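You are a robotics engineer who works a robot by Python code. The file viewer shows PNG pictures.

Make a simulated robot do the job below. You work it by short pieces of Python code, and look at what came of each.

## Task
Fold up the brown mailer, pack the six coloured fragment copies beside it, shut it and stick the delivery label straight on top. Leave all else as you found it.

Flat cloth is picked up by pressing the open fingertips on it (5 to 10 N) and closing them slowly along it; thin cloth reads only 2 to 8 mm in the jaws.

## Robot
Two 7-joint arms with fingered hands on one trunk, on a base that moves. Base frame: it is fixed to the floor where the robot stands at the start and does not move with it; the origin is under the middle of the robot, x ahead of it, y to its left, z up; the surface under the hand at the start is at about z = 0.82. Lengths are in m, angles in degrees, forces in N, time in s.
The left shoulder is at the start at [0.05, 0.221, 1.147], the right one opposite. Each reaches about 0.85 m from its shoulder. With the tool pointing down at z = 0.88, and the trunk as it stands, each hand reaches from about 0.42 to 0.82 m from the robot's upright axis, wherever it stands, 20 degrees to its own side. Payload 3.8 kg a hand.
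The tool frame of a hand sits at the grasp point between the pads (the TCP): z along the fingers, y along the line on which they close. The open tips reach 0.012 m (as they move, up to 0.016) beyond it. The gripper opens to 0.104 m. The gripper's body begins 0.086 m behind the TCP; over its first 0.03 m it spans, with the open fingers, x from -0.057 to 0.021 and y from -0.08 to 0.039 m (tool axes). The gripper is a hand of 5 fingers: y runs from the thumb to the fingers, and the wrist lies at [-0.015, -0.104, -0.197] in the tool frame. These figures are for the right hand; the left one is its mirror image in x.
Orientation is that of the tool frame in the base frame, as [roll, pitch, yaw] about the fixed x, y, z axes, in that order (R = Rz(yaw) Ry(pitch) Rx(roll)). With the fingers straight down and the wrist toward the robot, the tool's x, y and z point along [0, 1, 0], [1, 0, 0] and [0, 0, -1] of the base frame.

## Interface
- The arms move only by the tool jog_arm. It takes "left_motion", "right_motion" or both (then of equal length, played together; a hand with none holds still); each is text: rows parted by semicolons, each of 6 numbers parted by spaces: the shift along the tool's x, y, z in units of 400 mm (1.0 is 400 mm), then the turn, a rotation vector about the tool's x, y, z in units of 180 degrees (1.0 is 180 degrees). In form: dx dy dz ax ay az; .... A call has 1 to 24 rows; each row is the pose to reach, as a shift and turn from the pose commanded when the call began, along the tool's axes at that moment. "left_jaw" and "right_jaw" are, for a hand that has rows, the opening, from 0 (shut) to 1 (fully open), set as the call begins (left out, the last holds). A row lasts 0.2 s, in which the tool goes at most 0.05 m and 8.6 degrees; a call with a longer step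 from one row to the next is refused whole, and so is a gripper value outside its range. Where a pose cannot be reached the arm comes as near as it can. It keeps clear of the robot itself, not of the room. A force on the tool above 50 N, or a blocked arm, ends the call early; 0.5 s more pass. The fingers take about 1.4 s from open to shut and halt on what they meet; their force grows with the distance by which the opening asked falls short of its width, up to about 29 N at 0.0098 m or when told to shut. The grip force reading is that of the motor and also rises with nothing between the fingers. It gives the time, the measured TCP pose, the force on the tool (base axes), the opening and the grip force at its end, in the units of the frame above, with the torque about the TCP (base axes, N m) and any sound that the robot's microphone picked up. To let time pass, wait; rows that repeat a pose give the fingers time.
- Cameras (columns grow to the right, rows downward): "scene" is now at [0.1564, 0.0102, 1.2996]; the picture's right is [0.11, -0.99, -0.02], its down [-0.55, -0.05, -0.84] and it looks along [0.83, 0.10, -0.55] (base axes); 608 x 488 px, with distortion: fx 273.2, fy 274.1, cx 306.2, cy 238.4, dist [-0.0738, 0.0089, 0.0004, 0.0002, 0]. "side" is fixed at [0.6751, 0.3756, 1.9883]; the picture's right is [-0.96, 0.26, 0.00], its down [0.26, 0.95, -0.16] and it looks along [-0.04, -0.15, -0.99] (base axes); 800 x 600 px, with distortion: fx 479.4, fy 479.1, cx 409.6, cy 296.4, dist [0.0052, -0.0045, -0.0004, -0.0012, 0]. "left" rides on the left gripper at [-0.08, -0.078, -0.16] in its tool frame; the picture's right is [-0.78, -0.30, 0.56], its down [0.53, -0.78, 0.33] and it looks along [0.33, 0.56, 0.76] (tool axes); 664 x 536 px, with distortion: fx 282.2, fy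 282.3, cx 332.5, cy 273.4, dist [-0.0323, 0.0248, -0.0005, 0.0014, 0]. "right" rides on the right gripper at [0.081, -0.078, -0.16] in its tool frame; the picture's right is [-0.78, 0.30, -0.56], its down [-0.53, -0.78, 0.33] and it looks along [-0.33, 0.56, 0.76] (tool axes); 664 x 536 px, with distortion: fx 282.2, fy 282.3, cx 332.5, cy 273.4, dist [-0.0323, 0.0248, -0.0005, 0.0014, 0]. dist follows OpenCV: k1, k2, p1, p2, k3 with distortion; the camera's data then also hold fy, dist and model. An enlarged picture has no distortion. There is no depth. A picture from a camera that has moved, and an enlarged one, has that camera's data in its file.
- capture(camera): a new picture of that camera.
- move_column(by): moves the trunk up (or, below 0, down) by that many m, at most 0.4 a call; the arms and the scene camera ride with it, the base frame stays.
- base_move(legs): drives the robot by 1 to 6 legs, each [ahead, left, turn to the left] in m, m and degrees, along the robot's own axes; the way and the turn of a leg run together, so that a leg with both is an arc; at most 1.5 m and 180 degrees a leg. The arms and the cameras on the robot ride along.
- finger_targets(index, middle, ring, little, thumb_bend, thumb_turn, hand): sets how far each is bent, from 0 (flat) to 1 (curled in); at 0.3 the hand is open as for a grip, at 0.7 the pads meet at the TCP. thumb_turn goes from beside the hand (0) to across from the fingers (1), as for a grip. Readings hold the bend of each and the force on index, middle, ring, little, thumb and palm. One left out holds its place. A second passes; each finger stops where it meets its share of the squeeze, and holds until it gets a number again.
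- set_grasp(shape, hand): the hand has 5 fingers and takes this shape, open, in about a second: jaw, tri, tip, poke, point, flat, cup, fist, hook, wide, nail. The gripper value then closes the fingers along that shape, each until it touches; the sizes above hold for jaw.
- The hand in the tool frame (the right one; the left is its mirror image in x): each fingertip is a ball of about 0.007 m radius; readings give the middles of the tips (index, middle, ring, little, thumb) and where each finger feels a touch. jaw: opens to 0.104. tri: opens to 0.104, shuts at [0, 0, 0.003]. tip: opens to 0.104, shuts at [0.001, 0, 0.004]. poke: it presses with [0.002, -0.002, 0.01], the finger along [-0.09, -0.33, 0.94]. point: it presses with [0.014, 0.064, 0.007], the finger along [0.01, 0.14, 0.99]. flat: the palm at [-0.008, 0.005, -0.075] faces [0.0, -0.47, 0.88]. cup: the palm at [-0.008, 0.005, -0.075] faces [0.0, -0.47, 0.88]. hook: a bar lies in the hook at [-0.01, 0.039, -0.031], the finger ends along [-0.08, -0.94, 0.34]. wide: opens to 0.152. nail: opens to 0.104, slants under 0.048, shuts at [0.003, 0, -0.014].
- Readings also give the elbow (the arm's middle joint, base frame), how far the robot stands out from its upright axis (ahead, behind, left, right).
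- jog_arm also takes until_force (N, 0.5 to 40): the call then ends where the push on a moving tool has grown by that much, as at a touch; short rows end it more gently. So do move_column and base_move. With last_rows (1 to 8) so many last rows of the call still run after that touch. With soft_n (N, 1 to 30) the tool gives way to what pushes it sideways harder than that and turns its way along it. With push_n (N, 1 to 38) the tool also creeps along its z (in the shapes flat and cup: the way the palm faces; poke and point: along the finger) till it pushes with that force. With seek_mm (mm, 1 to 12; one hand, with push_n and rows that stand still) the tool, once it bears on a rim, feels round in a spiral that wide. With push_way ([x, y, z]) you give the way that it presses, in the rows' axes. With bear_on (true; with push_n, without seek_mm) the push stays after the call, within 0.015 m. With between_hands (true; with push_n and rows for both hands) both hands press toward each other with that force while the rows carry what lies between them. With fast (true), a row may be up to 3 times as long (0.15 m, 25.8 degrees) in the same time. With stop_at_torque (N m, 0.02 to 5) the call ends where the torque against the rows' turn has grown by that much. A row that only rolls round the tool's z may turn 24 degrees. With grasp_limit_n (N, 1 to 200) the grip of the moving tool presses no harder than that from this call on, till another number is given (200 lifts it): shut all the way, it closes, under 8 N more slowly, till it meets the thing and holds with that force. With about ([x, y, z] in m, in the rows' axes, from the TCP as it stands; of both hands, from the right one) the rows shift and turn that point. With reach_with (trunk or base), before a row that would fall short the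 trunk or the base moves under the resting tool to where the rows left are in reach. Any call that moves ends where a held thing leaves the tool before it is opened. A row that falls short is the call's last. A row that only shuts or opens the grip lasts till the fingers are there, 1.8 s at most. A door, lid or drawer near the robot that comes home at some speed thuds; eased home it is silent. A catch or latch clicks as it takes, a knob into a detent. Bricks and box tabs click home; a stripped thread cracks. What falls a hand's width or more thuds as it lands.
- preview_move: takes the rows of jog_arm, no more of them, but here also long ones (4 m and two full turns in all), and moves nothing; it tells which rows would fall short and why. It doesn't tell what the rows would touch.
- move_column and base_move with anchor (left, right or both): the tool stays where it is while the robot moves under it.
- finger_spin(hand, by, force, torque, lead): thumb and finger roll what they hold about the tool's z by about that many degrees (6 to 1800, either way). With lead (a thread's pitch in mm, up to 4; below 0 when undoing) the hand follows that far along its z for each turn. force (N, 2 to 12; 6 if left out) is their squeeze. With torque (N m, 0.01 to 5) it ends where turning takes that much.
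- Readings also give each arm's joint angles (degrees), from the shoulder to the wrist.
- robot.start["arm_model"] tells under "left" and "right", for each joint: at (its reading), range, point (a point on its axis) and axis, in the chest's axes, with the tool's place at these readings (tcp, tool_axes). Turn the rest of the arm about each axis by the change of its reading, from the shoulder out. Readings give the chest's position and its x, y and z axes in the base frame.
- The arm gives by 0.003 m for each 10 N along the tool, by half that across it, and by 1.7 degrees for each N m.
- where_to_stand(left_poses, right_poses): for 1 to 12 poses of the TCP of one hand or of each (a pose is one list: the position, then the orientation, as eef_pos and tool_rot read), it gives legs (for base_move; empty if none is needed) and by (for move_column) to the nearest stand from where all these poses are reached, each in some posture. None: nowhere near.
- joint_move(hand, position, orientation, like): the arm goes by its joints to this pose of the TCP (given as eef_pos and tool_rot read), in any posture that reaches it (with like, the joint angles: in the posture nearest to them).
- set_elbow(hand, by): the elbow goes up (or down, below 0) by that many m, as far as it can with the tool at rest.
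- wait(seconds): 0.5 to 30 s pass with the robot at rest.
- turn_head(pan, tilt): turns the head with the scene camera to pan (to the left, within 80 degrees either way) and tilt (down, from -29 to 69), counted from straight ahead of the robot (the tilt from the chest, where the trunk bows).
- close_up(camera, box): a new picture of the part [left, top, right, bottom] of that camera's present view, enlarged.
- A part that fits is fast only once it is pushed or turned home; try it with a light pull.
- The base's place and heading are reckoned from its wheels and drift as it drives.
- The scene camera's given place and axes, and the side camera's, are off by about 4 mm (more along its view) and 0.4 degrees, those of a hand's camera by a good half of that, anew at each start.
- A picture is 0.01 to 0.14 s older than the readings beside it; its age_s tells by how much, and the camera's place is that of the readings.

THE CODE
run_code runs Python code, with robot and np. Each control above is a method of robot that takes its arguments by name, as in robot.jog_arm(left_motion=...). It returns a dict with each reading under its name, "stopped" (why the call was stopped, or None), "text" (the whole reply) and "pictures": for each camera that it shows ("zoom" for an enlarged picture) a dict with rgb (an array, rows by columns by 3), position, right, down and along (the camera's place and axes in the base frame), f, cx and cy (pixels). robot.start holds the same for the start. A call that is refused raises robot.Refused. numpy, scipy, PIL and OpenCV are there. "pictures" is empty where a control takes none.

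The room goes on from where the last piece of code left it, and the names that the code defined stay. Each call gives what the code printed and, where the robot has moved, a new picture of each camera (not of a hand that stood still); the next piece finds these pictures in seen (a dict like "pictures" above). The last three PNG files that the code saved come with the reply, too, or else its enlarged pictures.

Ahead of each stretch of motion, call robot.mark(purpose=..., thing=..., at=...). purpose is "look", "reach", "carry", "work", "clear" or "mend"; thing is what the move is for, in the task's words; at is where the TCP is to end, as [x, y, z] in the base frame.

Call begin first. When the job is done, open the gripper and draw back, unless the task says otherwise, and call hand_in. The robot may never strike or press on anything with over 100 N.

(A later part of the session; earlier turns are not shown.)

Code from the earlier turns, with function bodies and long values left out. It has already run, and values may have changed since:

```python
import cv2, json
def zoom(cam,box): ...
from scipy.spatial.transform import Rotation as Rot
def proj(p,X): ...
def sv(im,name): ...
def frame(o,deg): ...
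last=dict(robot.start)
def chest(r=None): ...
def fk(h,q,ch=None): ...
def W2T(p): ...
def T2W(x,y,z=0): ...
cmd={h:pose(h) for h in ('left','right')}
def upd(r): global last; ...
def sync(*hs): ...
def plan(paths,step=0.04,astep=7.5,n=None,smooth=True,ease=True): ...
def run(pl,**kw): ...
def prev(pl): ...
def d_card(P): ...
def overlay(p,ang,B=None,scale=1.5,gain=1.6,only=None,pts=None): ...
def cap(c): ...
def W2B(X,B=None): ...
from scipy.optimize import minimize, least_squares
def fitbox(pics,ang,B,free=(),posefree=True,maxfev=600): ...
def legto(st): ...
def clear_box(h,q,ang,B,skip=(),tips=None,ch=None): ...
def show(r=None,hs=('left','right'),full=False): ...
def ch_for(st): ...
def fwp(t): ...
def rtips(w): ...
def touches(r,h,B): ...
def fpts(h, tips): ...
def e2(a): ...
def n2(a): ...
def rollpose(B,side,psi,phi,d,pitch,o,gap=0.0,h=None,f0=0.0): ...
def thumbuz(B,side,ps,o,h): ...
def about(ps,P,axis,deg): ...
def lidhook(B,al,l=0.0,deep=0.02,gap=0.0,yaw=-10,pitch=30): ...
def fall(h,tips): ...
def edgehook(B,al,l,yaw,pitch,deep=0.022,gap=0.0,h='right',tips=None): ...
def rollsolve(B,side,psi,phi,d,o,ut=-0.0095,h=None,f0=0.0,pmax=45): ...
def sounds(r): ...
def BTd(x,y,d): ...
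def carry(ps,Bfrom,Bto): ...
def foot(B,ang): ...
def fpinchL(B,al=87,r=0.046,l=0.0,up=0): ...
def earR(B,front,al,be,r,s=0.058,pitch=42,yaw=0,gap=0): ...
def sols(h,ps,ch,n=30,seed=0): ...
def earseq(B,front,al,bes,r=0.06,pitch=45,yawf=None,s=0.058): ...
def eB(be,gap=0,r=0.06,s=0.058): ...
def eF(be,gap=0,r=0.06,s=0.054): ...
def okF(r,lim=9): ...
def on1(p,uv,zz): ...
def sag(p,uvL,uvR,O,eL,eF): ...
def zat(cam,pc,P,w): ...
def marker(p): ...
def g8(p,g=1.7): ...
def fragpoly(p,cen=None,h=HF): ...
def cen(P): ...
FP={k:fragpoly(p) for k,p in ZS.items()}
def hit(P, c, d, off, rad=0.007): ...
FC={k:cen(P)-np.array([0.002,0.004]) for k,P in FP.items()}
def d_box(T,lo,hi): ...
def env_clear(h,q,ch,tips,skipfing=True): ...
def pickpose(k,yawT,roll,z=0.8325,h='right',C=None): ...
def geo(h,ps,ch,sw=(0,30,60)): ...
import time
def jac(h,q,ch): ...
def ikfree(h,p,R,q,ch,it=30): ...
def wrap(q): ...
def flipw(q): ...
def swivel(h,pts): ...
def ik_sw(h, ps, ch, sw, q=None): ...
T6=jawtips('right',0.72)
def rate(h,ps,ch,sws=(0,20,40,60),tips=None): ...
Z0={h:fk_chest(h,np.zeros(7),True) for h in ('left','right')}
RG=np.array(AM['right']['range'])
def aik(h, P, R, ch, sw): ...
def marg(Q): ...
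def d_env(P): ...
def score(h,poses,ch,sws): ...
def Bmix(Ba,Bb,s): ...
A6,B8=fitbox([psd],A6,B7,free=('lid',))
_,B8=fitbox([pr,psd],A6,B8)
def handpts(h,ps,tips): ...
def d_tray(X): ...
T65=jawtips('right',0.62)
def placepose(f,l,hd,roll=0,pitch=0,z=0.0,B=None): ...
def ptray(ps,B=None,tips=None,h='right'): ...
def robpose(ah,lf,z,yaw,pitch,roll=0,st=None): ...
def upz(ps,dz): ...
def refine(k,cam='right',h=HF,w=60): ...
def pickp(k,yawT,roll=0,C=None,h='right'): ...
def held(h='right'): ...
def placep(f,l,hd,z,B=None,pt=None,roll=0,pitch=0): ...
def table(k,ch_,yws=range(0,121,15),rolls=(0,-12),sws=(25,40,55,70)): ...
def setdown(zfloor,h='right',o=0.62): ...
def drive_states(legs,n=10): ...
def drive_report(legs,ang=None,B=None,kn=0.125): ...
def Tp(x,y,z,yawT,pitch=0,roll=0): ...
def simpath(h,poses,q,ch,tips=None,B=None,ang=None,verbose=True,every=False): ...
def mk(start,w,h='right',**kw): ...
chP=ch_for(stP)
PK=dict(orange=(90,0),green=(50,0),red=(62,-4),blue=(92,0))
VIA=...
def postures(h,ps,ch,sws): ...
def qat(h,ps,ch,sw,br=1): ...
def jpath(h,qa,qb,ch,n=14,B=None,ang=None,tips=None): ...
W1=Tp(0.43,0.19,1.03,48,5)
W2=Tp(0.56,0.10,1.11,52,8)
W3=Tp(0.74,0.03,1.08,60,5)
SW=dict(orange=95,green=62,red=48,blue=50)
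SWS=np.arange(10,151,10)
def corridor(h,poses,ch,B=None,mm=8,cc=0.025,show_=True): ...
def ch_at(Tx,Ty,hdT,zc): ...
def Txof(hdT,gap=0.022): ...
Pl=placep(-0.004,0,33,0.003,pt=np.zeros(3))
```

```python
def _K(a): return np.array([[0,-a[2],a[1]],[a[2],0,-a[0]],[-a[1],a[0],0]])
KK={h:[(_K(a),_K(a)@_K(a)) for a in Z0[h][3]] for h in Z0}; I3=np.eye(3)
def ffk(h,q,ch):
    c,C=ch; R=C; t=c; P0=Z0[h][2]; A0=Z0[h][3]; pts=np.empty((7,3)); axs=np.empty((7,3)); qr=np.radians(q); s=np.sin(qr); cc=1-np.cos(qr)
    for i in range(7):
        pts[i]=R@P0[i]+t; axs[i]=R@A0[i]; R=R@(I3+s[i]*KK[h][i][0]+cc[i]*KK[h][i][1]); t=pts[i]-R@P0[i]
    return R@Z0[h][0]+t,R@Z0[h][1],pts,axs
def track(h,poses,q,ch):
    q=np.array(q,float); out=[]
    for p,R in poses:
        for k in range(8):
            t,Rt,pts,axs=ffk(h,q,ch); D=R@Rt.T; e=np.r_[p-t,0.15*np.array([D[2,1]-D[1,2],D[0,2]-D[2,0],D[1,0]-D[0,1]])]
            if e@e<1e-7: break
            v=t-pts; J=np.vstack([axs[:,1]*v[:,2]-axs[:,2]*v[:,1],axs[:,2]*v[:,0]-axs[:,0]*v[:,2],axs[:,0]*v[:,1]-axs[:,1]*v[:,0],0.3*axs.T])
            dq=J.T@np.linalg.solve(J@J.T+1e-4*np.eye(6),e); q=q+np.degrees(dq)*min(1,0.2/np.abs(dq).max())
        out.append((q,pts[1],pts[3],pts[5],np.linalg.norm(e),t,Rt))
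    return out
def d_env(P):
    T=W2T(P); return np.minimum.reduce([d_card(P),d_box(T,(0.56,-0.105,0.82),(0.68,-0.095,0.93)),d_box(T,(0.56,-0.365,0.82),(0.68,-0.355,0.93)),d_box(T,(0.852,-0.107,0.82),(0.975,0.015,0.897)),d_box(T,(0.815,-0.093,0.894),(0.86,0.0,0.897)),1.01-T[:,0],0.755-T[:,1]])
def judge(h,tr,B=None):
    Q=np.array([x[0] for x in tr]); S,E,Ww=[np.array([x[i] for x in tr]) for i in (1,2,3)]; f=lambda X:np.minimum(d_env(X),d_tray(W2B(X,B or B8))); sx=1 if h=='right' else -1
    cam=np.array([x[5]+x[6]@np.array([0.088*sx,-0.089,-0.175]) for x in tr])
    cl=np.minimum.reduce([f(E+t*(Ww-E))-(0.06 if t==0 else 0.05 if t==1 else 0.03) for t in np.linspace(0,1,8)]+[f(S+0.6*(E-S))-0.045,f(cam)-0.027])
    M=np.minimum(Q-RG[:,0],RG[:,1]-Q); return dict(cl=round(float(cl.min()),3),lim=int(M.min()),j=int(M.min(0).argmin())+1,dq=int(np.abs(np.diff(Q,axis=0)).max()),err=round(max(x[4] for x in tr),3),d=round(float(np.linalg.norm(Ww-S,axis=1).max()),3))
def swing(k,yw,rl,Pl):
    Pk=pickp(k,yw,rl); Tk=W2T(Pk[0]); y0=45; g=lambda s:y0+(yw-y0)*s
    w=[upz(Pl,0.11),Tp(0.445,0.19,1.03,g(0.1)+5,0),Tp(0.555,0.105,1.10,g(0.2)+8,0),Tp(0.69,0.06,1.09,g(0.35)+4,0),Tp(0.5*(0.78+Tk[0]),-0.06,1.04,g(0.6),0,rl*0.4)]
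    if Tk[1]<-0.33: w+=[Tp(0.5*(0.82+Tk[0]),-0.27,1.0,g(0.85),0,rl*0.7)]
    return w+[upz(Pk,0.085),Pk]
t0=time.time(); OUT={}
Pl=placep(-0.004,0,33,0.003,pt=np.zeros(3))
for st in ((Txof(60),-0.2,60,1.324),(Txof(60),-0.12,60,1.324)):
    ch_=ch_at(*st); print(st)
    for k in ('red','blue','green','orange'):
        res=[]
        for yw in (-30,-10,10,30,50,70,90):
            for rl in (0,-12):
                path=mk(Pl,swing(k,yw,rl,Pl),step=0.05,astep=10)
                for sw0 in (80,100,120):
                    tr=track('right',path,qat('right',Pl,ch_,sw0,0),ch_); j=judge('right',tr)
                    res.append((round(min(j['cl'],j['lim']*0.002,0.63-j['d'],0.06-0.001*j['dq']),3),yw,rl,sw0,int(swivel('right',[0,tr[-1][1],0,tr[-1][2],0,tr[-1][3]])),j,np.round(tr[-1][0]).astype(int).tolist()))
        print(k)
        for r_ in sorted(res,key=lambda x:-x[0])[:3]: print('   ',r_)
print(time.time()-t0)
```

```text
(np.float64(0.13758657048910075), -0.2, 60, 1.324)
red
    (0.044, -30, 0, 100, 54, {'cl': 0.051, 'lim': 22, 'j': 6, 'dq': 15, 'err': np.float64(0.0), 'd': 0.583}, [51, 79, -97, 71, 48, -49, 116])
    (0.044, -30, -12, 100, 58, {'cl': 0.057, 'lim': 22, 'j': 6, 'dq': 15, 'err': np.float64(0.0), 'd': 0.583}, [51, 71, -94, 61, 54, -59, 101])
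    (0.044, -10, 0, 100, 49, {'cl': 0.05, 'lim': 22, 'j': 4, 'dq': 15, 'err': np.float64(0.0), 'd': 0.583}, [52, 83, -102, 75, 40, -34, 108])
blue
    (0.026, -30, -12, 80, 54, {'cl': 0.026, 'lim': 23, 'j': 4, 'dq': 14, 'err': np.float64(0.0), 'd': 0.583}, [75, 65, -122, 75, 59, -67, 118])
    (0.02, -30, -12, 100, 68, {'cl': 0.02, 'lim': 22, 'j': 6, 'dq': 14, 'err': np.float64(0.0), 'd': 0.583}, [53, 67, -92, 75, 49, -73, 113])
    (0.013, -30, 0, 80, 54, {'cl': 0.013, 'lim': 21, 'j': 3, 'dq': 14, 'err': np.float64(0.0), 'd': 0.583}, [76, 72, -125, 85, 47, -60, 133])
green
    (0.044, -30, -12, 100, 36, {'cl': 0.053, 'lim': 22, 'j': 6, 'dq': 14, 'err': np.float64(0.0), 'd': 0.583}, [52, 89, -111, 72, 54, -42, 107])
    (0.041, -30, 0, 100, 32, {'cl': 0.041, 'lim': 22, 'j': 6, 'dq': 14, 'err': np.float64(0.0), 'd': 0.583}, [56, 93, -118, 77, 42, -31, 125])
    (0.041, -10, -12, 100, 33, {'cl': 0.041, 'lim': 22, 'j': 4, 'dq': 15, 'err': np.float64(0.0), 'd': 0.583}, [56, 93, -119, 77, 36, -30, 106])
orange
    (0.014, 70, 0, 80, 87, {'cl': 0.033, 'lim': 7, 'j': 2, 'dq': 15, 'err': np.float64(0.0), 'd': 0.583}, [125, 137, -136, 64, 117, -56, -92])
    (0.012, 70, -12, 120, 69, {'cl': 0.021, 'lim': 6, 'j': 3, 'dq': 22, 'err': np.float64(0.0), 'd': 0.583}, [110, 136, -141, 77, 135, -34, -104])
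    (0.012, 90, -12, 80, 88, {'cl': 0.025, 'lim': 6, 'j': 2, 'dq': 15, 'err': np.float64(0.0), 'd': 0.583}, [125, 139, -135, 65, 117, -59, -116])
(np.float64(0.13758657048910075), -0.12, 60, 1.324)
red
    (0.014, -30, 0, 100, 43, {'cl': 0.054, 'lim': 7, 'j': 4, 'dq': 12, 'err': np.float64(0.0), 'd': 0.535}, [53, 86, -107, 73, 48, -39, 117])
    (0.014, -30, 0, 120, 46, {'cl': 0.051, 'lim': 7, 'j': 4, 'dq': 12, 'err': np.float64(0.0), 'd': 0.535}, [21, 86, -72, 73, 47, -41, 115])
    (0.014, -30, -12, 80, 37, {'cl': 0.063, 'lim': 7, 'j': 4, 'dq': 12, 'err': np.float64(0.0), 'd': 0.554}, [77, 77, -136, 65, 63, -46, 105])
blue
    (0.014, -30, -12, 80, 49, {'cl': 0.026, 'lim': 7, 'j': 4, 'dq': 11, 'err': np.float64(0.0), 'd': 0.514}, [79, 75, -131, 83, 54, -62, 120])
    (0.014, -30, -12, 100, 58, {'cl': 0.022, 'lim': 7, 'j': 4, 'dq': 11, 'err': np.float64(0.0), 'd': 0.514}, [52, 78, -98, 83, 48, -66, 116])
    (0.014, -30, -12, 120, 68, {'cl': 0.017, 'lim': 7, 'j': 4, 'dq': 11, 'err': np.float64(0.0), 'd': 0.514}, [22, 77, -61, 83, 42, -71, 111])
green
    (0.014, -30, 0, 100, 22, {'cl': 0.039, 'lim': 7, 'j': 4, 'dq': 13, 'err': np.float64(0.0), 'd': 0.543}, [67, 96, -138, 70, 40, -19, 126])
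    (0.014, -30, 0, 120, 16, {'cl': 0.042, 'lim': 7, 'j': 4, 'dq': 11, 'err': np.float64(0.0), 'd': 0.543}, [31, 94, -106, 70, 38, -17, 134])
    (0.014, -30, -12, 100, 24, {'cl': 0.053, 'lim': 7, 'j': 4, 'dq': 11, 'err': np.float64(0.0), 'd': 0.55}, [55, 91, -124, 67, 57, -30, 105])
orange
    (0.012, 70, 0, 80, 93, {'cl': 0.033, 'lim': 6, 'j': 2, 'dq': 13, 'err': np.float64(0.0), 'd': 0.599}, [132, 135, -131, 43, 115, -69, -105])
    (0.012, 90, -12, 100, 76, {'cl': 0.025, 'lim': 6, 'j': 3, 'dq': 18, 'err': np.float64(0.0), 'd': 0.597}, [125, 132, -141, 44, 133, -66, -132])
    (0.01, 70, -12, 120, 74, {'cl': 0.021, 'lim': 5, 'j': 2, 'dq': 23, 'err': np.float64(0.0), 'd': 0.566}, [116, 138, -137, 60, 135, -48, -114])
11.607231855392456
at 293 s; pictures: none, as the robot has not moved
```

```python
def swing(k,yw,rl,Pl,y0=45):
    Pk=pickp(k,yw,rl); Tk=W2T(Pk[0]); g=lambda s:y0+(yw-y0)*s
    w=[upz(Pl,0.11),Tp(0.45,0.19,1.03,y0,0,rl),Tp(0.56,0.105,1.105,g(0.08),0,rl),Tp(0.69,0.06,1.095,g(0.25),0,rl),Tp(0.5*(0.79+Tk[0]),-0.06,1.04,g(0.6),0,rl)]
    if Tk[1]<-0.33: w+=[Tp(0.5*(0.85+Tk[0]),-0.27,0.99,g(0.85),0,rl)]
    return w+[upz(Pk,0.085),Pk]
t0=time.time()
for st in ((Txof(60),-0.2,60,1.324),(Txof(52),-0.19,52,1.324),(Txof(68),-0.21,68,1.324)):
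    ch_=ch_at(*st); print(st)
    for k in ('red','blue','green','orange'):
        res=[]
        for yw in (-95,-80,-65,-50,-35,-20):
            for rl in (0,-8,-15):
                Pl=placep(-0.004,-0.03,33,0.003,pt=np.zeros(3),roll=rl); path=mk(Pl,swing(k,yw,rl,Pl),step=0.05,astep=10); js=[]
                for sw0 in (85,115):
                    tr=track('right',path,qat('right',Pl,ch_,sw0,0),ch_); js.append(judge('right',tr))
                hc=min((np.minimum(d_env(P_),d_tray(W2B(P_,B8)))-Rr).min() for P_,Rr,_ in (handpts('right',p,T65) for p in path[6:]))
                res.append((round(min(min(j['cl'],j['lim']*0.002,0.63-j['d'],0.06-0.001*j['dq']) for j in js),3),yw,rl,'hand %.3f'%hc,[(j['cl'],j['lim'],j['j'],j['d']) for j in js],np.round(tr[-1][0]).astype(int).tolist()))
        print(k)
        for r_ in sorted(res,key=lambda x:-x[0])[:4]: print('   ',r_)
print(time.time()-t0)
```

```text
(np.float64(0.13758657048910075), -0.2, 60, 1.324)
red
    (0.036, -20, 0, 'hand 0.012', [(0.054, 23, 4, 0.558), (0.045, 18, 6, 0.558)], [28, 81, -72, 73, 42, -44, 108])
    (0.034, -50, 0, 'hand 0.012', [(0.062, 23, 4, 0.56), (0.045, 17, 6, 0.56)], [30, 71, -64, 63, 49, -65, 119])
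    (0.034, -35, 0, 'hand 0.012', [(0.057, 23, 4, 0.558), (0.045, 17, 6, 0.558)], [29, 77, -68, 69, 46, -55, 114])
    (0.032, -65, 0, 'hand 0.013', [(0.059, 24, 4, 0.581), (0.041, 16, 6, 0.581)], [32, 65, -59, 53, 50, -74, 123])
blue
    (0.013, -80, 0, 'hand 0.014', [(0.041, 19, 6, 0.569), (0.013, 11, 6, 0.569)], [35, 56, -54, 59, 48, -93, 143])
    (0.013, -65, 0, 'hand 0.013', [(0.034, 24, 4, 0.558), (0.013, 16, 6, 0.558)], [33, 62, -59, 69, 46, -87, 137])
    (0.013, -65, -8, 'hand 0.012', [(0.041, 20, 6, 0.574), (0.013, 9, 6, 0.574)], [35, 56, -54, 59, 46, -92, 126])
    (0.013, -50, -8, 'hand 0.011', [(0.034, 23, 6, 0.574), (0.013, 9, 6, 0.574)], [33, 61, -59, 68, 44, -85, 120])
green
    (0.032, -80, 0, 'hand 0.014', [(0.054, 21, 3, 0.57), (0.054, 16, 6, 0.57)], [21, 81, -70, 58, 72, -63, 131])
    (0.032, -65, 0, 'hand 0.013', [(0.063, 16, 3, 0.558), (0.058, 16, 6, 0.558)], [23, 86, -78, 67, 66, -53, 129])
    (0.024, -50, 0, 'hand 0.013', [(0.054, 12, 3, 0.558), (0.053, 17, 6, 0.558)], [25, 90, -84, 73, 58, -43, 127])
    (0.02, -95, 0, 'hand 0.013', [(0.03, 19, 6, 0.593), (0.03, 10, 6, 0.593)], [20, 74, -61, 47, 74, -72, 133])
orange
    (0.014, -80, 0, 'hand 0.013', [(0.014, 11, 3, 0.558), (0.02, 11, 6, 0.558)], [20, 96, -85, 88, 68, -54, 153])
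    (0.014, -65, -8, 'hand 0.011', [(0.014, 11, 3, 0.574), (0.02, 8, 6, 0.574)], [20, 95, -84, 88, 65, -54, 138])
    (0.01, -95, 0, 'hand 0.013', [(0.032, 15, 3, 0.558), (0.035, 5, 6, 0.558)], [16, 93, -79, 82, 80, -60, 155])
    (0.008, -80, -8, 'hand 0.012', [(0.033, 15, 6, 0.574), (0.035, 4, 6, 0.574)], [15, 93, -78, 82, 77, -59, 140])
(np.float64(0.1359740933538984), -0.19, 52, 1.324)
red
    (0.026, -35, 0, 'hand 0.012', [(0.046, 24, 2, 0.574), (0.026, 19, 6, 0.574)], [35, 65, -64, 63, 39, -59, 105])
    (0.026, -20, 0, 'hand 0.012', [(0.043, 24, 2, 0.574), (0.026, 20, 6, 0.574)], [33, 70, -67, 67, 39, -49, 97])
    (0.026, -20, -8, 'hand 0.012', [(0.046, 18, 2, 0.59), (0.026, 13, 6, 0.59)], [35, 65, -64, 62, 38, -57, 89])
    (0.022, -50, 0, 'hand 0.012', [(0.051, 24, 2, 0.578), (0.022, 19, 6, 0.578)], [37, 59, -61, 55, 40, -69, 111])
blue
    (0.003, -80, -8, 'hand 0.012', [(0.025, 16, 6, 0.612), (0.003, 3, 6, 0.612)], [48, 36, -51, 32, 37, -94, 124])
    (0.002, -95, 0, 'hand 0.015', [(0.025, 15, 6, 0.611), (0.002, 2, 6, 0.611)], [48, 36, -50, 33, 38, -96, 141])
    (0.001, -65, -15, 'hand 0.012', [(0.023, 11, 2, 0.612), (0.001, 5, 6, 0.612)], [49, 36, -54, 32, 34, -93, 109])
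    (0.0, -95, -8, 'hand 0.012', [(0.014, 12, 6, 0.622), (0.019, 0, 6, 0.622)], [53, 31, -47, 19, 36, -96, 130])
green
    (0.036, -65, 0, 'hand 0.013', [(0.052, 24, 2, 0.574), (0.038, 18, 6, 0.574)], [26, 76, -66, 61, 56, -61, 121])
    (0.034, -50, 0, 'hand 0.013', [(0.044, 22, 3, 0.574), (0.034, 19, 6, 0.574)], [26, 81, -72, 68, 52, -51, 117])
    (0.034, -35, 0, 'hand 0.012', [(0.038, 18, 3, 0.574), (0.034, 19, 6, 0.574)], [27, 85, -78, 72, 46, -40, 113])
    (0.03, -80, 0, 'hand 0.014', [(0.054, 24, 2, 0.584), (0.035, 15, 6, 0.584)], [27, 70, -59, 51, 57, -71, 124])
orange
    (0.008, -95, 0, 'hand 0.013', [(0.026, 16, 6, 0.574), (0.022, 4, 6, 0.574)], [14, 85, -63, 78, 70, -70, 151])
    (0.008, -80, 0, 'hand 0.013', [(0.009, 20, 3, 0.574), (0.008, 10, 6, 0.574)], [19, 89, -72, 85, 62, -63, 147])
    (0.008, -80, -8, 'hand 0.012', [(0.027, 16, 6, 0.59), (0.023, 4, 6, 0.59)], [14, 85, -63, 77, 68, -70, 135])
    (0.008, -65, -8, 'hand 0.011', [(0.009, 18, 2, 0.59), (0.008, 9, 6, 0.59)], [19, 89, -72, 84, 59, -63, 132])
(np.float64(0.14249648732481293), -0.21, 68, 1.324)
red
    (0.03, -50, 0, 'hand 0.012', [(0.074, 18, 4, 0.543), (0.064, 15, 6, 0.543)], [25, 82, -72, 70, 58, -59, 128])
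    (0.03, -35, 0, 'hand 0.012', [(0.068, 18, 4, 0.54), (0.064, 15, 6, 0.54)], [26, 86, -77, 75, 51, -49, 124])
    (0.028, -80, 0, 'hand 0.013', [(0.03, 19, 4, 0.586), (0.03, 14, 6, 0.586)], [27, 71, -61, 51, 66, -76, 134])
    (0.028, -65, 0, 'hand 0.013', [(0.059, 18, 4, 0.563), (0.059, 14, 6, 0.563)], [26, 77, -67, 62, 63, -68, 131])
blue
    (0.028, -65, 0, 'hand 0.013', [(0.044, 18, 4, 0.54), (0.032, 14, 6, 0.54)], [28, 73, -63, 76, 56, -81, 144])
    (0.026, -80, 0, 'hand 0.014', [(0.054, 17, 7, 0.549), (0.039, 13, 6, 0.549)], [28, 69, -59, 67, 61, -87, 150])
    (0.025, -50, 0, 'hand 0.013', [(0.03, 18, 4, 0.54), (0.025, 15, 6, 0.54)], [27, 77, -67, 83, 50, -74, 139])
    (0.02, -95, 0, 'hand 0.015', [(0.063, 11, 7, 0.571), (0.038, 10, 6, 0.571)], [29, 64, -54, 58, 64, -93, 155])
green
    (0.016, -95, 0, 'hand 0.013', [(0.03, 8, 3, 0.58), (0.03, 13, 6, 0.58)], [20, 84, -81, 54, 94, -61, 137])
    (0.012, -80, -8, 'hand 0.012', [(0.03, 8, 3, 0.581), (0.03, 6, 6, 0.581)], [19, 84, -80, 53, 91, -60, 121])
    (0.008, -80, 0, 'hand 0.014', [(0.054, 4, 3, 0.557), (0.054, 13, 6, 0.557)], [22, 89, -88, 64, 85, -52, 136])
    (0.008, -65, -8, 'hand 0.012', [(0.061, 4, 3, 0.558), (0.061, 6, 6, 0.558)], [21, 89, -87, 64, 82, -51, 121])
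orange
    (0.008, -95, 0, 'hand 0.013', [(0.034, 4, 3, 0.541), (0.045, 9, 6, 0.541)], [22, 98, -96, 85, 87, -50, 158])
    (0.008, -80, -8, 'hand 0.012', [(0.035, 4, 3, 0.557), (0.045, 6, 6, 0.557)], [20, 98, -94, 85, 84, -49, 143])
    (0.008, -65, -8, 'hand 0.011', [(0.015, 4, 3, 0.557), (0.029, 6, 6, 0.557)], [23, 100, -99, 91, 67, -45, 145])
    (0.006, -80, 0, 'hand 0.013', [(0.014, 3, 3, 0.54), (0.028, 12, 7, 0.54)], [24, 100, -100, 91, 71, -46, 159])
22.289435386657715
at 293 s; pictures: none, as the robot has not moved
```

```python
stP=(T2W(0.135,-0.2)[:2],62+7.2); chP=ch_for(stP)
x,y,hd=last['robot x, y, heading']
W1=Tp(0.44,0.20,1.02,44,8); W1now=carry(W1,stP,((x,y),hd)); print(W2T(W1now[0]))
pl=plan({'right':[upz(cmd['right'],0.015),W1now]},step=0.035); simpath('right',pl['right'],np.array(last['right_joint angles']),chest()); assert prev(pl).startswith('every row')
robot.mark(purpose='reach',thing='the fragments behind the card (hand up for the drive)',at=np.round(W1[0],3).tolist())
r=run(pl); show(r); leg=legto(stP); print(leg); drive_report([leg],kn=0.105)
print('swivel',swivel('right',fk('right',last['right_joint angles'])[2]))
```

```text
[0.34631107 0.20406106 1.02      ]
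  9 rows {'box': (0.021, 'f3/lid', 0), 'lim': (21, 6, 8), 'dq': (-13, '', 1)} q [49, 31, -65, 109, 11, -94, 79] sw [124, 123, 122, 122, 122, 122, 121, 121, 121] 121
t 294.9 stopped: None {}
  left [0.1567, 0.5246, 1.0396] [142.1, 0.1, 102.1] F [-0.8, 0.1, -0.1] w 0.0421 ff [0.1, 0.1, 0.0, 0.1, 0.0, 0.0] q [1, 74, -31, 124, -27, -27, 94] elbT [-0.281, 0.592, 1.23]
  right [0.319, 0.2453, 1.0222] [172.2, -0.1, 98.9] F [0.2, 0.2, 0.1] w 0.067 ff [0.0, 0.0, 0.0, 0.0, 0.0, 0.0] q [48, 30, -64, 109, 11, -95, 78] elbT [0.171, -0.139, 1.151]
[0.009695643339813676, -0.4305912793473325, 42.1]
[-0.131  0.072] 24 scissor 0.313 {'left': ('wall', 0.141, 'elbow', (0.191, 'f0', 'F')), 'right': ('table', 0.242, 'thenar', (0.115, 'f1', 'F'))}
[-0.111  0.034] 28 scissor 0.288 {'left': ('wall', 0.192, 'elbow', (0.193, 'f0', 'F')), 'right': ('table', 0.242, 'thenar', (0.114, 'thumb', 'F'))}
[-0.089 -0.003] 33 scissor 0.262 {'left': ('wall', 0.244, 'elbow', (0.195, 'f0', 'F')), 'right': ('card', 0.241, 'f3', (0.111, 'thumb', 'F'))}
[-0.063 -0.038] 37 scissor 0.233 {'left': ('wall', 0.262, 'f3', (0.198, 'f0', 'F')), 'right': ('card', 0.236, 'f3', (0.108, 'thumb', 'F'))}
[-0.035 -0.07 ] 41 scissor 0.203 {'left': ('wall', 0.278, 'f3', (0.202, 'f0', 'F')), 'right': ('card', 0.228, 'elbow', (0.102, 'f1', 'lid'))}
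[-0.005 -0.101] 45 scissor 0.172 {'left': ('wall', 0.295, 'f3', (0.206, 'f0', 'F')), 'right': ('card', 0.195, 'elbow', (0.091, 'f2', 'dR'))}
[ 0.027 -0.13 ] 49 scissor 0.139 {'left': ('wall', 0.313, 'f3', (0.21, 'f0', 'F')), 'right': ('card', 0.163, 'elbow', (0.081, 'f2', 'dR'))}
[ 0.061 -0.156] 54 scissor 0.105 {'left': ('table', 0.318, 'thenar', (0.215, 'f0', 'F')), 'right': ('card', 0.131, 'elbow', (0.07, 'f2', 'lid'))}
[ 0.097 -0.179] 58 scissor 0.070 {'left': ('table', 0.318, 'thenar', (0.22, 'f0', 'F')), 'right': ('card', 0.1, 'elbow', (0.061, 'f2', 'lid'))}
[ 0.135 -0.2  ] 62 scissor 0.034 {'left': ('table', 0.316, 'thenar', (0.224, 'f0', 'F')), 'right': ('card', 0.07, 'elbow', (0.051, 'f2', 'lid'))}
swivel 122.1673508133081
at 295 s; pictures: scene, right, side
```

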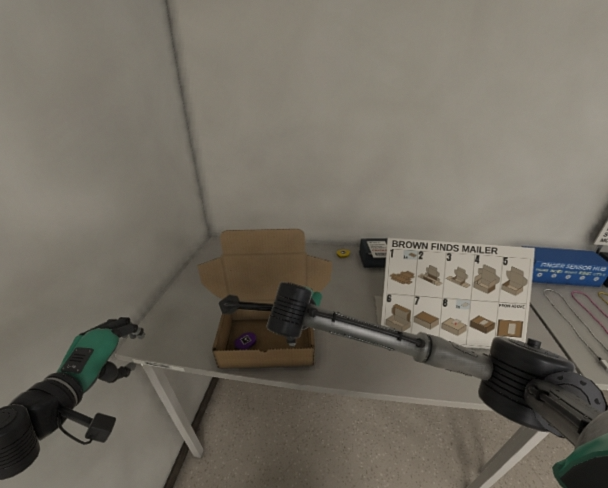

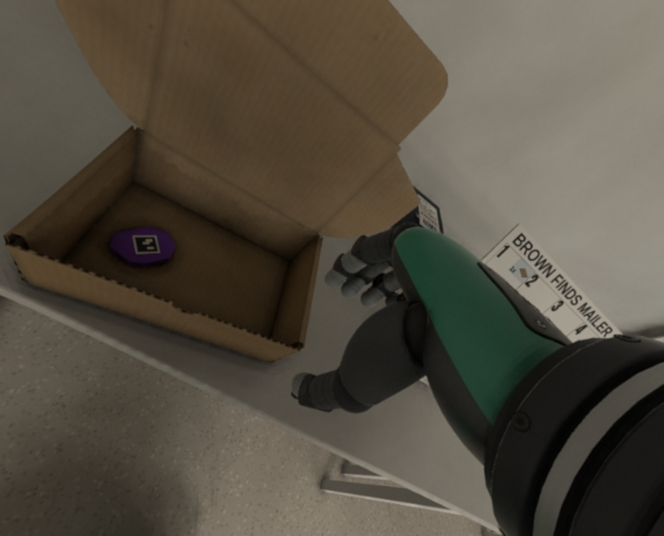

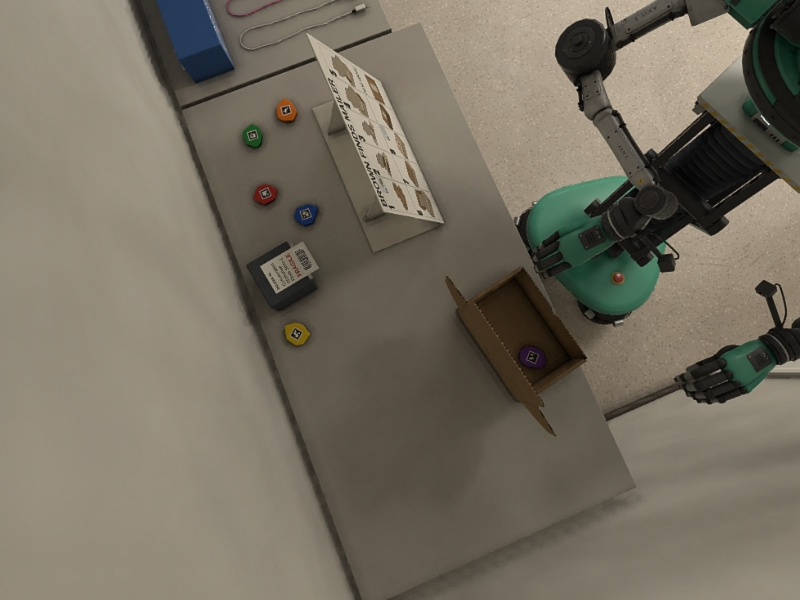

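```python
pr=cap('right'); print('feet',[np.round(W2T(on1(pr,u,0.0))[:2],3) for u in ((323,486),(345,469))])
feet=[W2T(on1(pr,u,0.0))[:2] for u in ((323,486),(345,469))]
dmin=min(np.linalg.norm(W2T(np.r_[st[0],0])[:2]-f_) for st in drive_states([leg]) for f_ in feet); print(dmin)
assert dmin>0.37
robot.mark(purpose='reach',thing='the fragments behind the card (drive to them)',at=np.round(W1[0],3).tolist())
r=upd(robot.base_move(legs=[leg])); sync(); show(r); print(sounds(r)); x,y,hd=r['robot x, y, heading']; print(W2T(np.array([x,y,0])),hd-7.2,r['chest position'])
```

```text
feet [array([ 0.379, -0.524]), array([ 0.466, -0.618])]
0.4056385801472017
t 302.0 stopped: stopped in leg 1: the robot was blocked (the scanner: something stands in the base's way); the commanded pose is now the measured one {}
  left [0.1058, 0.3746, 1.0388] [142.2, 0.1, 140.6] F [0.3, -0.3, -0.6] w 0.0421 ff [0.0, 0.0, 0.0, 0.0, 0.0, 0.0] q [1, 74, -31, 124, -27, -27, 94] elbT [-0.298, 0.124, 1.229]
  right [0.406, 0.2573, 1.0222] [172.0, -0.1, 137.0] F [0.1, -0.5, 0.2] w 0.067 ff [0.1, 0.0, 0.1, 0.0, 0.1, 0.0] q [48, 30, -64, 109, 11, -94, 78] elbT [0.509, -0.176, 1.155]
  >> ['stops so far: 1', "stopped in leg 1: the robot was blocked (the scanner: something stands in the base's way); the commanded pose is now the measured one"]
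['stops so far: 1', "stopped in leg 1: the robot was blocked (the scanner: something stands in the base's way); the commanded pose is now the measured one"]
[ 0.10294595 -0.17286565  0.        ] 58.099999999999994 [0.1108, -0.1843, 1.325]
at 302 s; pictures: scene, right, left, side
```

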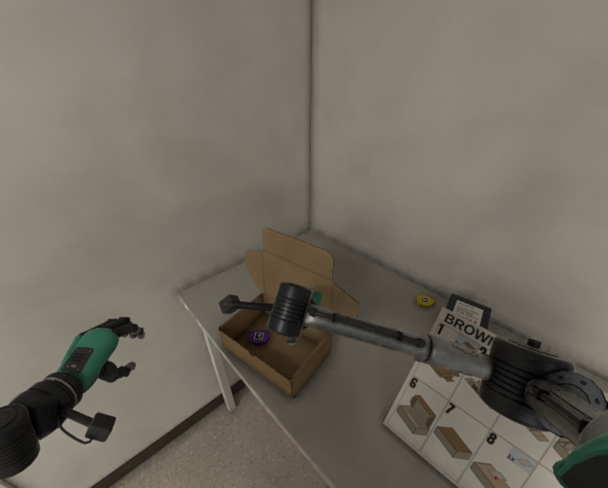

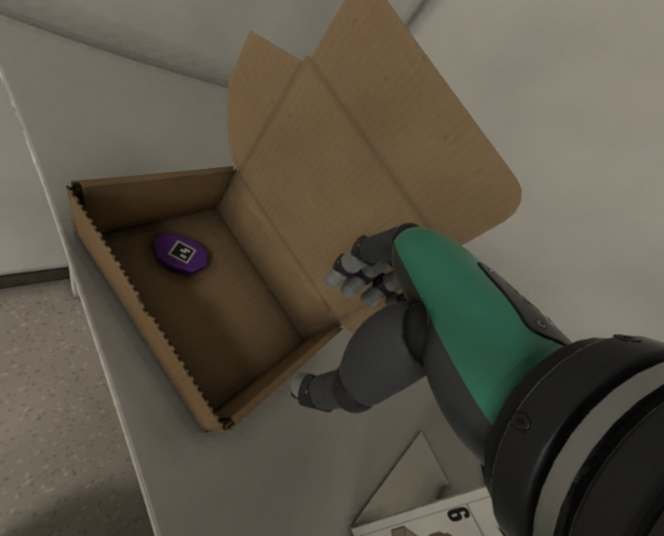

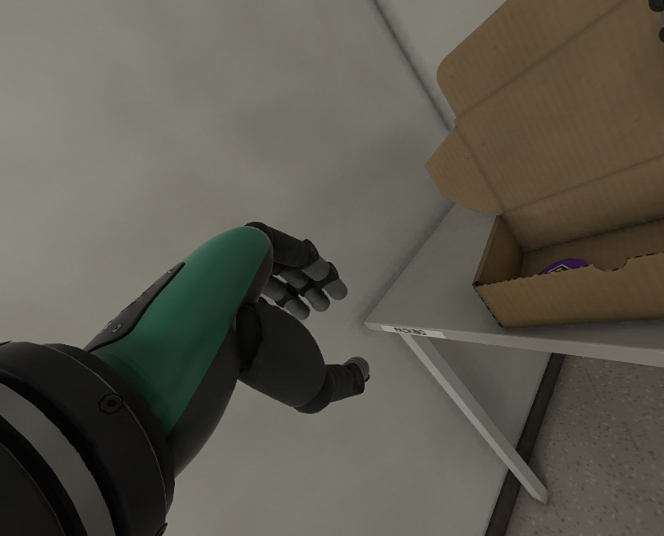

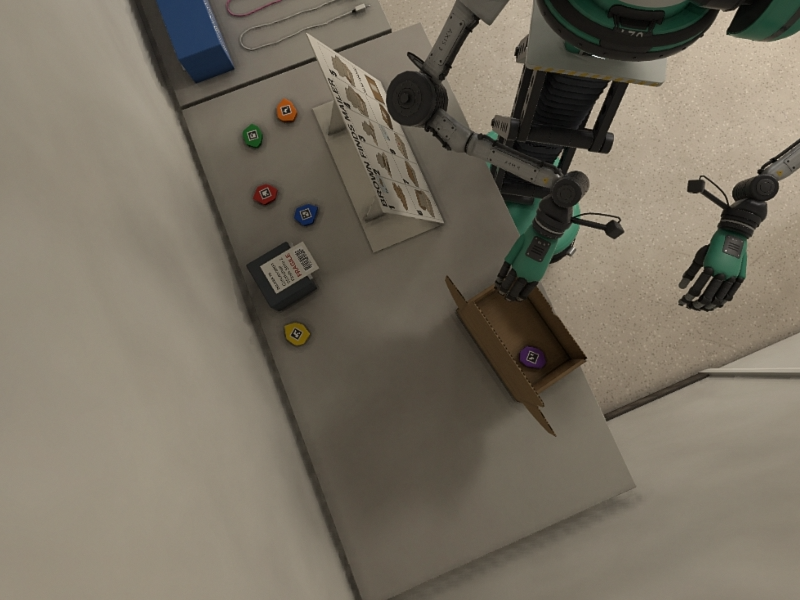

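```python
print(r['text'][-700:])
z=zoom('side',[430,40,680,230]); sv(g8(z,1.8),'a.png')
x,y,hd=last['robot x, y, heading']; O_,eF_,eL_=frame((x,y),hd)
pr,plf,psd,psc=cap('right'),cap('left'),cap('side'),cap('scene')
for nm,p in (('right',pr),('left',plf),('side',psd),('scene',psc)): print(nm,fitbox([p],A6,B8)[1])
sv(overlay(pr,A6,B8),'b.png')
```

```text
t_fingertips: [[0.0058, 0.04, 0.0036], [-0.0098, 0.0399, 0.0044], [-0.0279, 0.0406, -0.0006], [-0.0415, 0.0417, -0.0122], [-0.0012, -0.0415, 0.0026]]
right_joint angles: [47.6, 30.4, -64.0, 109.2, 10.7, -94.5, 78.2]
right_elbow: [0.5265, -0.1104, 1.155]
trunk travel left (down, up): [-0.394, 0.062]
robot x, y, heading: [0.1238, -0.1586, 65.3]
stands out: [0.557, 0.343, 0.574, 0.416]
chest position: [0.1108, -0.1843, 1.325]
chest axes: [[0.4171, 0.9088, -0.0116], [-0.9089, 0.4171, -0.0001], [0.0047, 0.0106, 0.9999]]
head pan, tilt: [-12.0, 30.1]
stops so far: 1
stopped in leg 1: the robot was blocked (the scanner: something stands in the base's way); the commanded pose is now the measured one
right (array([0.4115, 0.3612]), 16.72)
left (array([0.4072, 0.3556]), 15.72)
side (array([0.4097, 0.36  ]), 17.76)
scene (array([0.4113, 0.368 ]), 17.76)
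at 302 s; pictures: a.png, b.png
```

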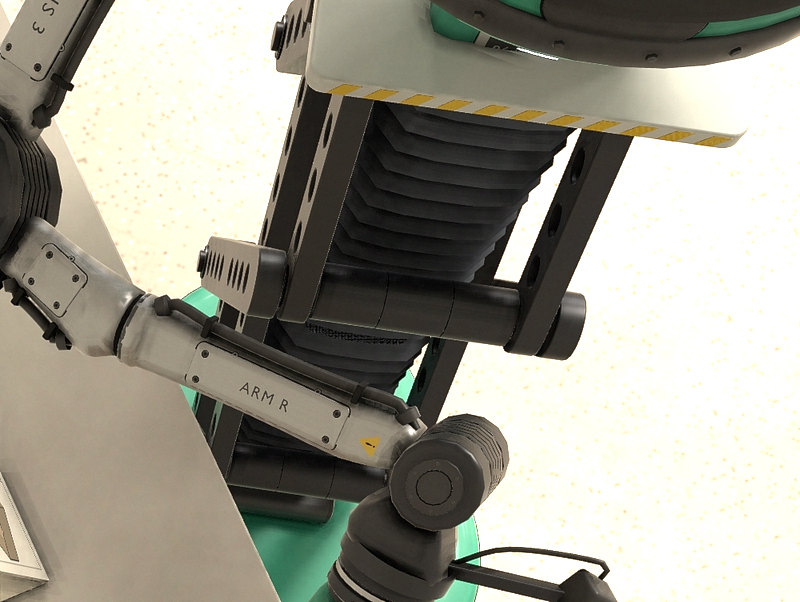

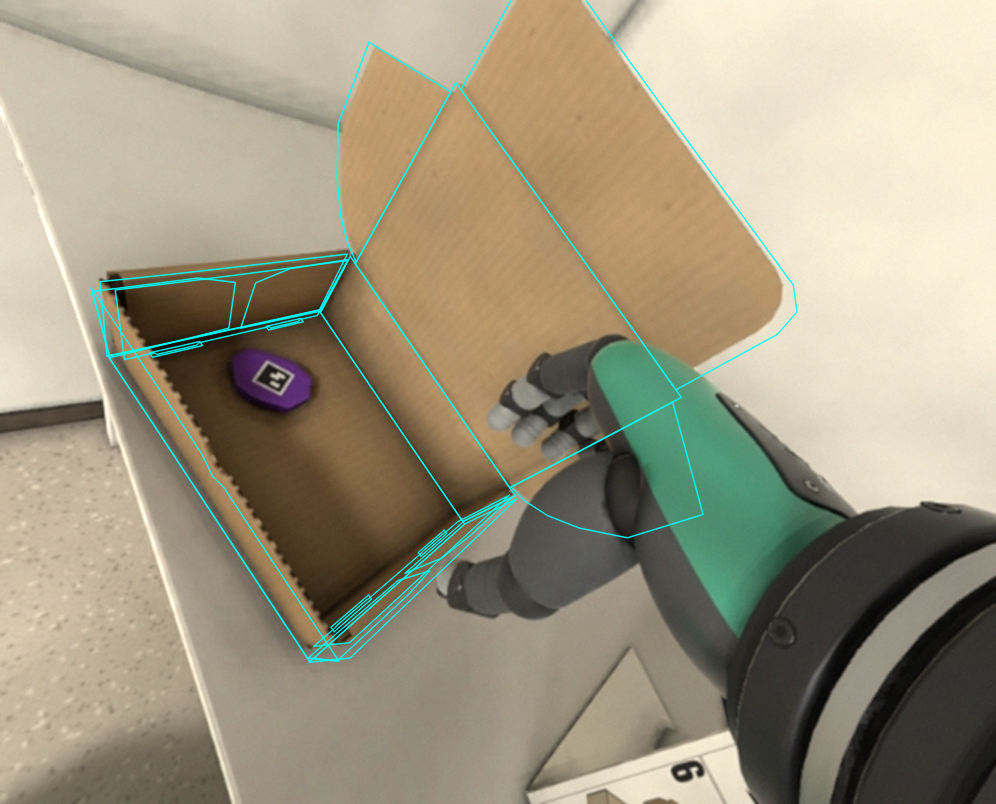

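```python
print('scissor T',[np.round(W2T(on1(z,u,0.835))[:2],3).tolist() for u in ((199,262),(252,318))],'edge',np.round(W2T(on1(z,(205,440),0.82))[:2],3), [np.round([(on1(z,u,0.835)-O_)@eF_,(on1(z,u,0.835)-O_)@eL_],3).tolist() for u in ((199,262),(252,318),(580,350))])
B9=(np.array([0.4105,0.359]),17.2); chN=chest(); print('shoulder',W2T(chN[0]+chN[1]@Z0['right'][2][1]))
def swing(k,yw,rl,Pl,y0=44):
    Pk=pickp(k,yw,rl); Tk=W2T(Pk[0]); g=lambda s:y0+(yw-y0)*s
    w=[upz(Pl,0.11),Tp(0.45,0.195,1.04,y0,8,rl),Tp(0.56,0.095,1.12,g(0.08),14,rl+5),Tp(0.69,0.04,1.115,g(0.25),12,rl+5),Tp(0.5*(0.79+Tk[0]),-0.07,1.05,g(0.6),5,rl)]
    if Tk[1]<-0.33: w+=[Tp(0.5*(0.85+Tk[0]),-0.27,0.99,g(0.85),0,rl)]
    return w+[upz(Pk,0.085),Pk]
def search(ch_,ks,yws,rls=(0,-8,-15),sw0s=(70,85,100),top=4):
    for k in ks:
        res=[]
        for yw in yws:
            for rl in rls:
                Pl=placep(-0.004,-0.03,33,0.003,pt=np.zeros(3),roll=rl,B=B9); path=mk(Pl,swing(k,yw,rl,Pl),step=0.05,astep=10)
                hc=min((np.minimum(d_env(P_),d_tray(W2B(P_,B9)))-Rr).min() for P_,Rr,_ in (handpts('right',p,T65) for p in path[6:]))
                for sw0 in sw0s:
                    tr=track('right',path,qat('right',Pl,ch_,sw0,0),ch_); j=judge('right',tr,B9)
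                    res.append((round(min(j['cl'],j['lim']*0.002,0.63-j['d'],0.06-0.001*j['dq']),3),yw,rl,sw0,'hand %.3f'%hc,(j['cl'],j['lim'],j['j'],j['d']),int(swivel('right',[0,tr[-1][1],0,tr[-1][2],0,tr[-1][3]])),np.round(tr[-1][0]).astype(int).tolist()))
        print(k)
        for r_ in sorted(res,key=lambda x:-x[0])[:top]: print('   ',r_)
search(chN,('red','blue','green','orange'),(-95,-80,-65,-50,-35,-20,-5))
```

```text
scissor T [[0.277, -0.219], [0.257, -0.158]] edge [ 0.33  -0.082] [[0.053, -0.172], [0.094, -0.123], [0.079, 0.143]]
shoulder [ 0.29558369 -0.27969206  1.3247672 ]
red
    (0.032, -20, -15, 85, 'hand 0.027', (0.04, 16, 4, 0.588), 44, [65, 65, -118, 49, 65, -47, 88])
    (0.03, -20, -15, 100, 'hand 0.027', (0.034, 15, 6, 0.588), 57, [52, 67, -94, 49, 55, -51, 84])
    (0.03, -5, -15, 85, 'hand 0.027', (0.037, 15, 4, 0.581), 42, [68, 70, -123, 58, 56, -37, 86])
    (0.03, -5, -15, 100, 'hand 0.027', (0.031, 15, 6, 0.581), 53, [52, 72, -98, 57, 50, -41, 81])
blue
    (0.028, -65, -8, 70, 'hand 0.026', (0.028, 14, 4, 0.596), 45, [72, 51, -126, 45, 88, -71, 124])
    (0.027, -50, -8, 70, 'hand 0.028', (0.027, 14, 4, 0.572), 45, [77, 56, -131, 57, 78, -64, 122])
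    (0.026, -80, 0, 70, 'hand 0.024', (0.027, 13, 4, 0.595), 47, [71, 52, -124, 45, 89, -73, 140])
    (0.024, -65, 0, 70, 'hand 0.028', (0.027, 12, 4, 0.571), 46, [76, 57, -129, 58, 80, -66, 138])
green
    (0.03, -35, -15, 85, 'hand 0.028', (0.042, 15, 3, 0.583), 28, [65, 76, -131, 52, 76, -40, 93])
    (0.03, -20, -15, 100, 'hand 0.028', (0.033, 15, 6, 0.581), 34, [50, 83, -111, 60, 58, -34, 91])
    (0.028, -50, -8, 85, 'hand 0.027', (0.045, 14, 4, 0.588), 28, [63, 76, -129, 50, 83, -43, 102])
    (0.028, -50, -8, 100, 'hand 0.027', (0.041, 14, 4, 0.588), 38, [46, 78, -103, 50, 74, -47, 101])
orange
    (0.026, -80, -15, 85, 'hand 0.026', (0.036, 13, 6, 0.581), 31, [64, 82, -128, 60, 91, -62, 119])
    (0.024, -95, -8, 85, 'hand 0.027', (0.038, 12, 6, 0.568), 31, [63, 83, -126, 59, 96, -63, 131])
    (0.023, -95, 0, 85, 'hand 0.027', (0.023, 13, 4, 0.552), 34, [69, 87, -130, 69, 84, -60, 145])
    (0.023, -80, -8, 85, 'hand 0.027', (0.023, 15, 4, 0.566), 34, [70, 87, -131, 69, 82, -58, 130])
at 302 s; pictures: none, as the robot has not moved
```

```python
search(chN,('red','green'),(-50,-40,-30,-20,-10),rls=(-7,),sw0s=(85,),top=5)
p_,R_=cmd['right']; sws=np.array([70,80,85,90,100,122.]); Q,E,Ww,d=aik('right',np.repeat(p_[None],6,0),np.repeat(R_[None],6,0),chN,sws); print(E[:,2].round(3),Q[:,0].round(0),last['right_elbow'])
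Pl=placep(-0.004,0,33,0.003,pt=np.zeros(3),roll=-7,B=B9)
w=swing('red',-25,-7,Pl)[2:-1]; path=plan({'right':w},step=0.04)['right']
for i in (1,2,3,5): print(sws[i]); simpath('right',path+mk(path[-1],[pickp('red',-25,-7)],step=0.03),Q[i,0],chN,B=B9,tips=T65)
```

```text
red
    (0.028, -40, -7, 85, 'hand 0.027', (0.044, 14, 4, 0.597), 46, [63, 63, -114, 44, 72, -52, 100])
    (0.028, -30, -7, 85, 'hand 0.026', (0.042, 14, 4, 0.585), 45, [65, 67, -118, 51, 67, -46, 99])
    (0.028, -20, -7, 85, 'hand 0.026', (0.04, 14, 4, 0.575), 43, [67, 70, -121, 56, 61, -39, 96])
    (0.026, -10, -7, 85, 'hand 0.026', (0.04, 13, 4, 0.568), 42, [68, 73, -123, 59, 56, -33, 93])
    (0.019, -50, -7, 85, 'hand 0.027', (0.037, 14, 4, 0.611), 48, [59, 57, -110, 34, 78, -57, 101])
green
    (0.028, -50, -7, 85, 'hand 0.027', (0.045, 14, 4, 0.586), 28, [64, 77, -129, 51, 82, -42, 104])
    (0.026, -40, -7, 85, 'hand 0.027', (0.042, 13, 3, 0.575), 28, [68, 80, -134, 56, 73, -36, 103])
    (0.018, -30, -7, 85, 'hand 0.027', (0.039, 9, 3, 0.567), 27, [72, 83, -138, 60, 65, -30, 102])
    (0.01, -20, -7, 85, 'hand 0.027', (0.034, 5, 3, 0.564), 26, [75, 85, -142, 62, 56, -23, 102])
    (0.0, -10, -7, 85, 'hand 0.027', (0.029, 0, 3, 0.564), 25, [80, 86, -148, 63, 46, -16, 103])
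[1.348 1.311 1.291 1.272 1.233 1.154] [[  99.   29. -119.  109.   42.  -76.  113.]
 [  90.   32. -109.  109.   37.  -81.  107.]
 [  85.   34. -104.  109.   34.  -83.  104.]
 [  80.   34.  -99.  109.   32.  -85.  101.]
 [  69.   35.  -88.  109.   25.  -89.   94.]
 [  48.   30.  -64.  109.   11.  -94.   78.]] [0.5265, -0.1104, 1.155]
80.0
  25 rows {'card': (0.033, 'fore', 24), 'disp': (0.065, 'cam', 24), 'back': (0.068, 'f1', 18), 'table': (0.06, 'thenar', 24), 'box': (0.04, 'f1/tuck', 2), 'lim': (15, 4, 4), 'dq': (-7, '', 2)} q [71, 68, -127, 54, 67, -41, 99] sw [80, 81, 83, 84, 81, 74, 65, 55, 40] 40
85.0
  25 rows {'card': (0.031, 'fore', 24), 'disp': (0.065, 'cam', 24), 'back': (0.068, 'f1', 18), 'table': (0.06, 'thenar', 24), 'box': (0.04, 'f1/tuck', 2), 'lim': (15, 4, 4), 'dq': (-7, '', 2)} q [66, 69, -120, 54, 64, -43, 98] sw [85, 85, 86, 86, 82, 76, 66, 58, 44] 44
90.0
  25 rows {'card': (0.029, 'fore', 24), 'disp': (0.065, 'cam', 24), 'back': (0.068, 'f1', 18), 'table': (0.06, 'thenar', 24), 'box': (0.04, 'f1/tuck', 2), 'lim': (15, 4, 4), 'dq': (-7, '', 3)} q [61, 69, -112, 54, 61, -44, 96] sw [90, 88, 88, 87, 84, 78, 68, 59, 48] 48
122.0
  25 rows {'card': (0.011, 'fore', 24), 'disp': (0.065, 'cam', 24), 'back': (0.068, 'f1', 18), 'table': (0.06, 'thenar', 24), 'box': (0.04, 'f1/tuck', 2), 'lim': (15, 4, 4), 'dq': (-7, '', 4)} q [24, 67, -51, 54, 42, -54, 86] sw [121, 115, 104, 99, 97, 91, 80, 74, 77] 77
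at 302 s; pictures: none, as the robot has not moved
```

```python
def fitfrag(k,cam='right',w=80,save='a.png'):
    pc=cap(cam); u=proj(pc,np.array([np.r_[FC[k],0.829]]))[0]; H,Wd=np.asarray(pc['rgb']).shape[:2]
    x0=int(np.clip(u[0]-w,0,Wd-2*w)); y0=int(np.clip(u[1]-0.8*w,0,H-1.6*w)); z=zoom(cam,[x0,y0,x0+2*w,int(y0+1.6*w)])
    hsv=cv2.cvtColor(np.asarray(z['rgb']),cv2.COLOR_RGB2HSV); hue=dict(red=0,orange=13,yellow=24,green=65,blue=110,purple=138)[k]
    dh=np.abs((hsv[...,0].astype(int)-hue+90)%180-90); m=((hsv[...,1]>120)&(hsv[...,2]>18)&(dh<(9 if k in('red','orange','yellow') else 14))).astype('uint8'); m=cv2.morphologyEx(m,cv2.MORPH_OPEN,np.ones((3,3),'uint8'))
    cs,_=cv2.findContours(m,cv2.RETR_EXTERNAL,cv2.CHAIN_APPROX_NONE); c=max(cs,key=cv2.contourArea); M=np.zeros_like(m); cv2.fillConvexPoly(M,cv2.convexHull(c),1)
    P0=FP[k]-cen(FP[k])
    def sil(x):
        P=P0+FC[k]+x*0.001; uv=np.vstack([proj(z,np.c_[P,np.full(len(P),zz)]) for zz in (0.8205,0.831)]); S=np.zeros_like(m); cv2.fillConvexPoly(S,cv2.convexHull((uv*16).round().astype('int32')),1,shift=4); return S
    cost=lambda x:(lambda S:3*float((M&(1-S)).sum())+float((S&(1-M)).sum()))(sil(x))
    r_=minimize(cost,np.zeros(2),method='Nelder-Mead',options=dict(initial_simplex=[[0,0],[6,0],[0,6]],xatol=0.1,fatol=1)); S=sil(r_.x)
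    im=g8(z,1.6).copy(); cv2.drawContours(im,cv2.findContours(S,cv2.RETR_EXTERNAL,cv2.CHAIN_APPROX_NONE)[0],-1,(0,255,255),1); sv(im,save)
    print(k,'shift mm',r_.x.round(1),'iou %.2f'%((S&M).sum()/(S|M).sum())); return FC[k]+r_.x*0.001
def swv(h='right'): return round(float(swivel(h,fk(h,last[h+'_joint angles'])[2])))
Pk=pickp('red',-25,-7)
robot.mark(purpose='reach',thing='red fragment',at=np.round(Pk[0],3).tolist())
r=upd(robot.set_elbow(hand='right',by=0.14)); sync('right'); show(r,hs=('right',)); print(swv(),sounds(r))
pl=plan({'right':w},step=0.042); simpath('right',pl['right'],np.array(last['right_joint angles']),chest(),B=B9,tips=T65); pv=prev(pl); print(pv[:200]); assert pv.startswith('every row') and 75<swv()<95
r=run(pl,right_jaw=0.72); show(r,hs=('right',)); print(swv(),sounds(r)); print(env_clear('right',np.array(last['right_joint angles']),chest(),None))
Cn=fitfrag('red')
```

```text
t 303.6 stopped: None {}
  right [0.4059, 0.2572, 1.022] [172.0, -0.2, 137.1] F [1.4, 0.2, 0.2] w 0.067 ff [0.1, 0.0, 0.1, 0.0, 0.0, 0.0] q [84, 34, -104, 109, 34, -84, 104] elbT [0.547, -0.133, 1.287]
  >> ['stops so far: 1']
85 ['stops so far: 1']
  20 rows {'card': (0.036, 'thumb', 8), 'back': (0.068, 'f1', 17), 'box': (0.041, 'f1/tuck', 2), 'lim': (14, 4, 4), 'dq': (-8, '', 4)} q [78, 82, -115, 70, 57, -55, 92] sw [85, 85, 85, 86, 86, 84, 81, 77, 71, 62] 60
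every row is in reach
right fingertips at the last pose, as now bent (base frame): [[0.948, -0.162, 0.913], [0.943, -0.177, 0.915], [0.938, -0.194, 0.921], [0.936, -0.206, 0.934], [0.869, -0.144, 0.91
t 308.2 stopped: None {}
  right [0.9081, -0.1538, 0.9194] [-179.7, 7.0, 72.1] F [0.3, 1.0, 0.2] w 0.0761 ff [0.0, 0.1, 0.0, 0.0, 0.0, 0.0] q [72, 83, -107, 70, 56, -56, 92] elbT [0.57, -0.381, 1.297]
  >> ['stops so far: 1']
62 ["right joints allow a turn about the tool's z of: [50.0, -40.0]", 'stops so far: 1']
{'card': (0.08, 'fore'), 'strut': (0.176, 'j6'), 'disp': (0.114, 'thumb'), 'back': (0.069, 'f1'), 'wall': (0.86, 'cam'), 'table': (0.147, 'thenar')}
red shift mm [0.6 2.6] iou 0.98
at 308 s; pictures: scene, right, side, a.png
```

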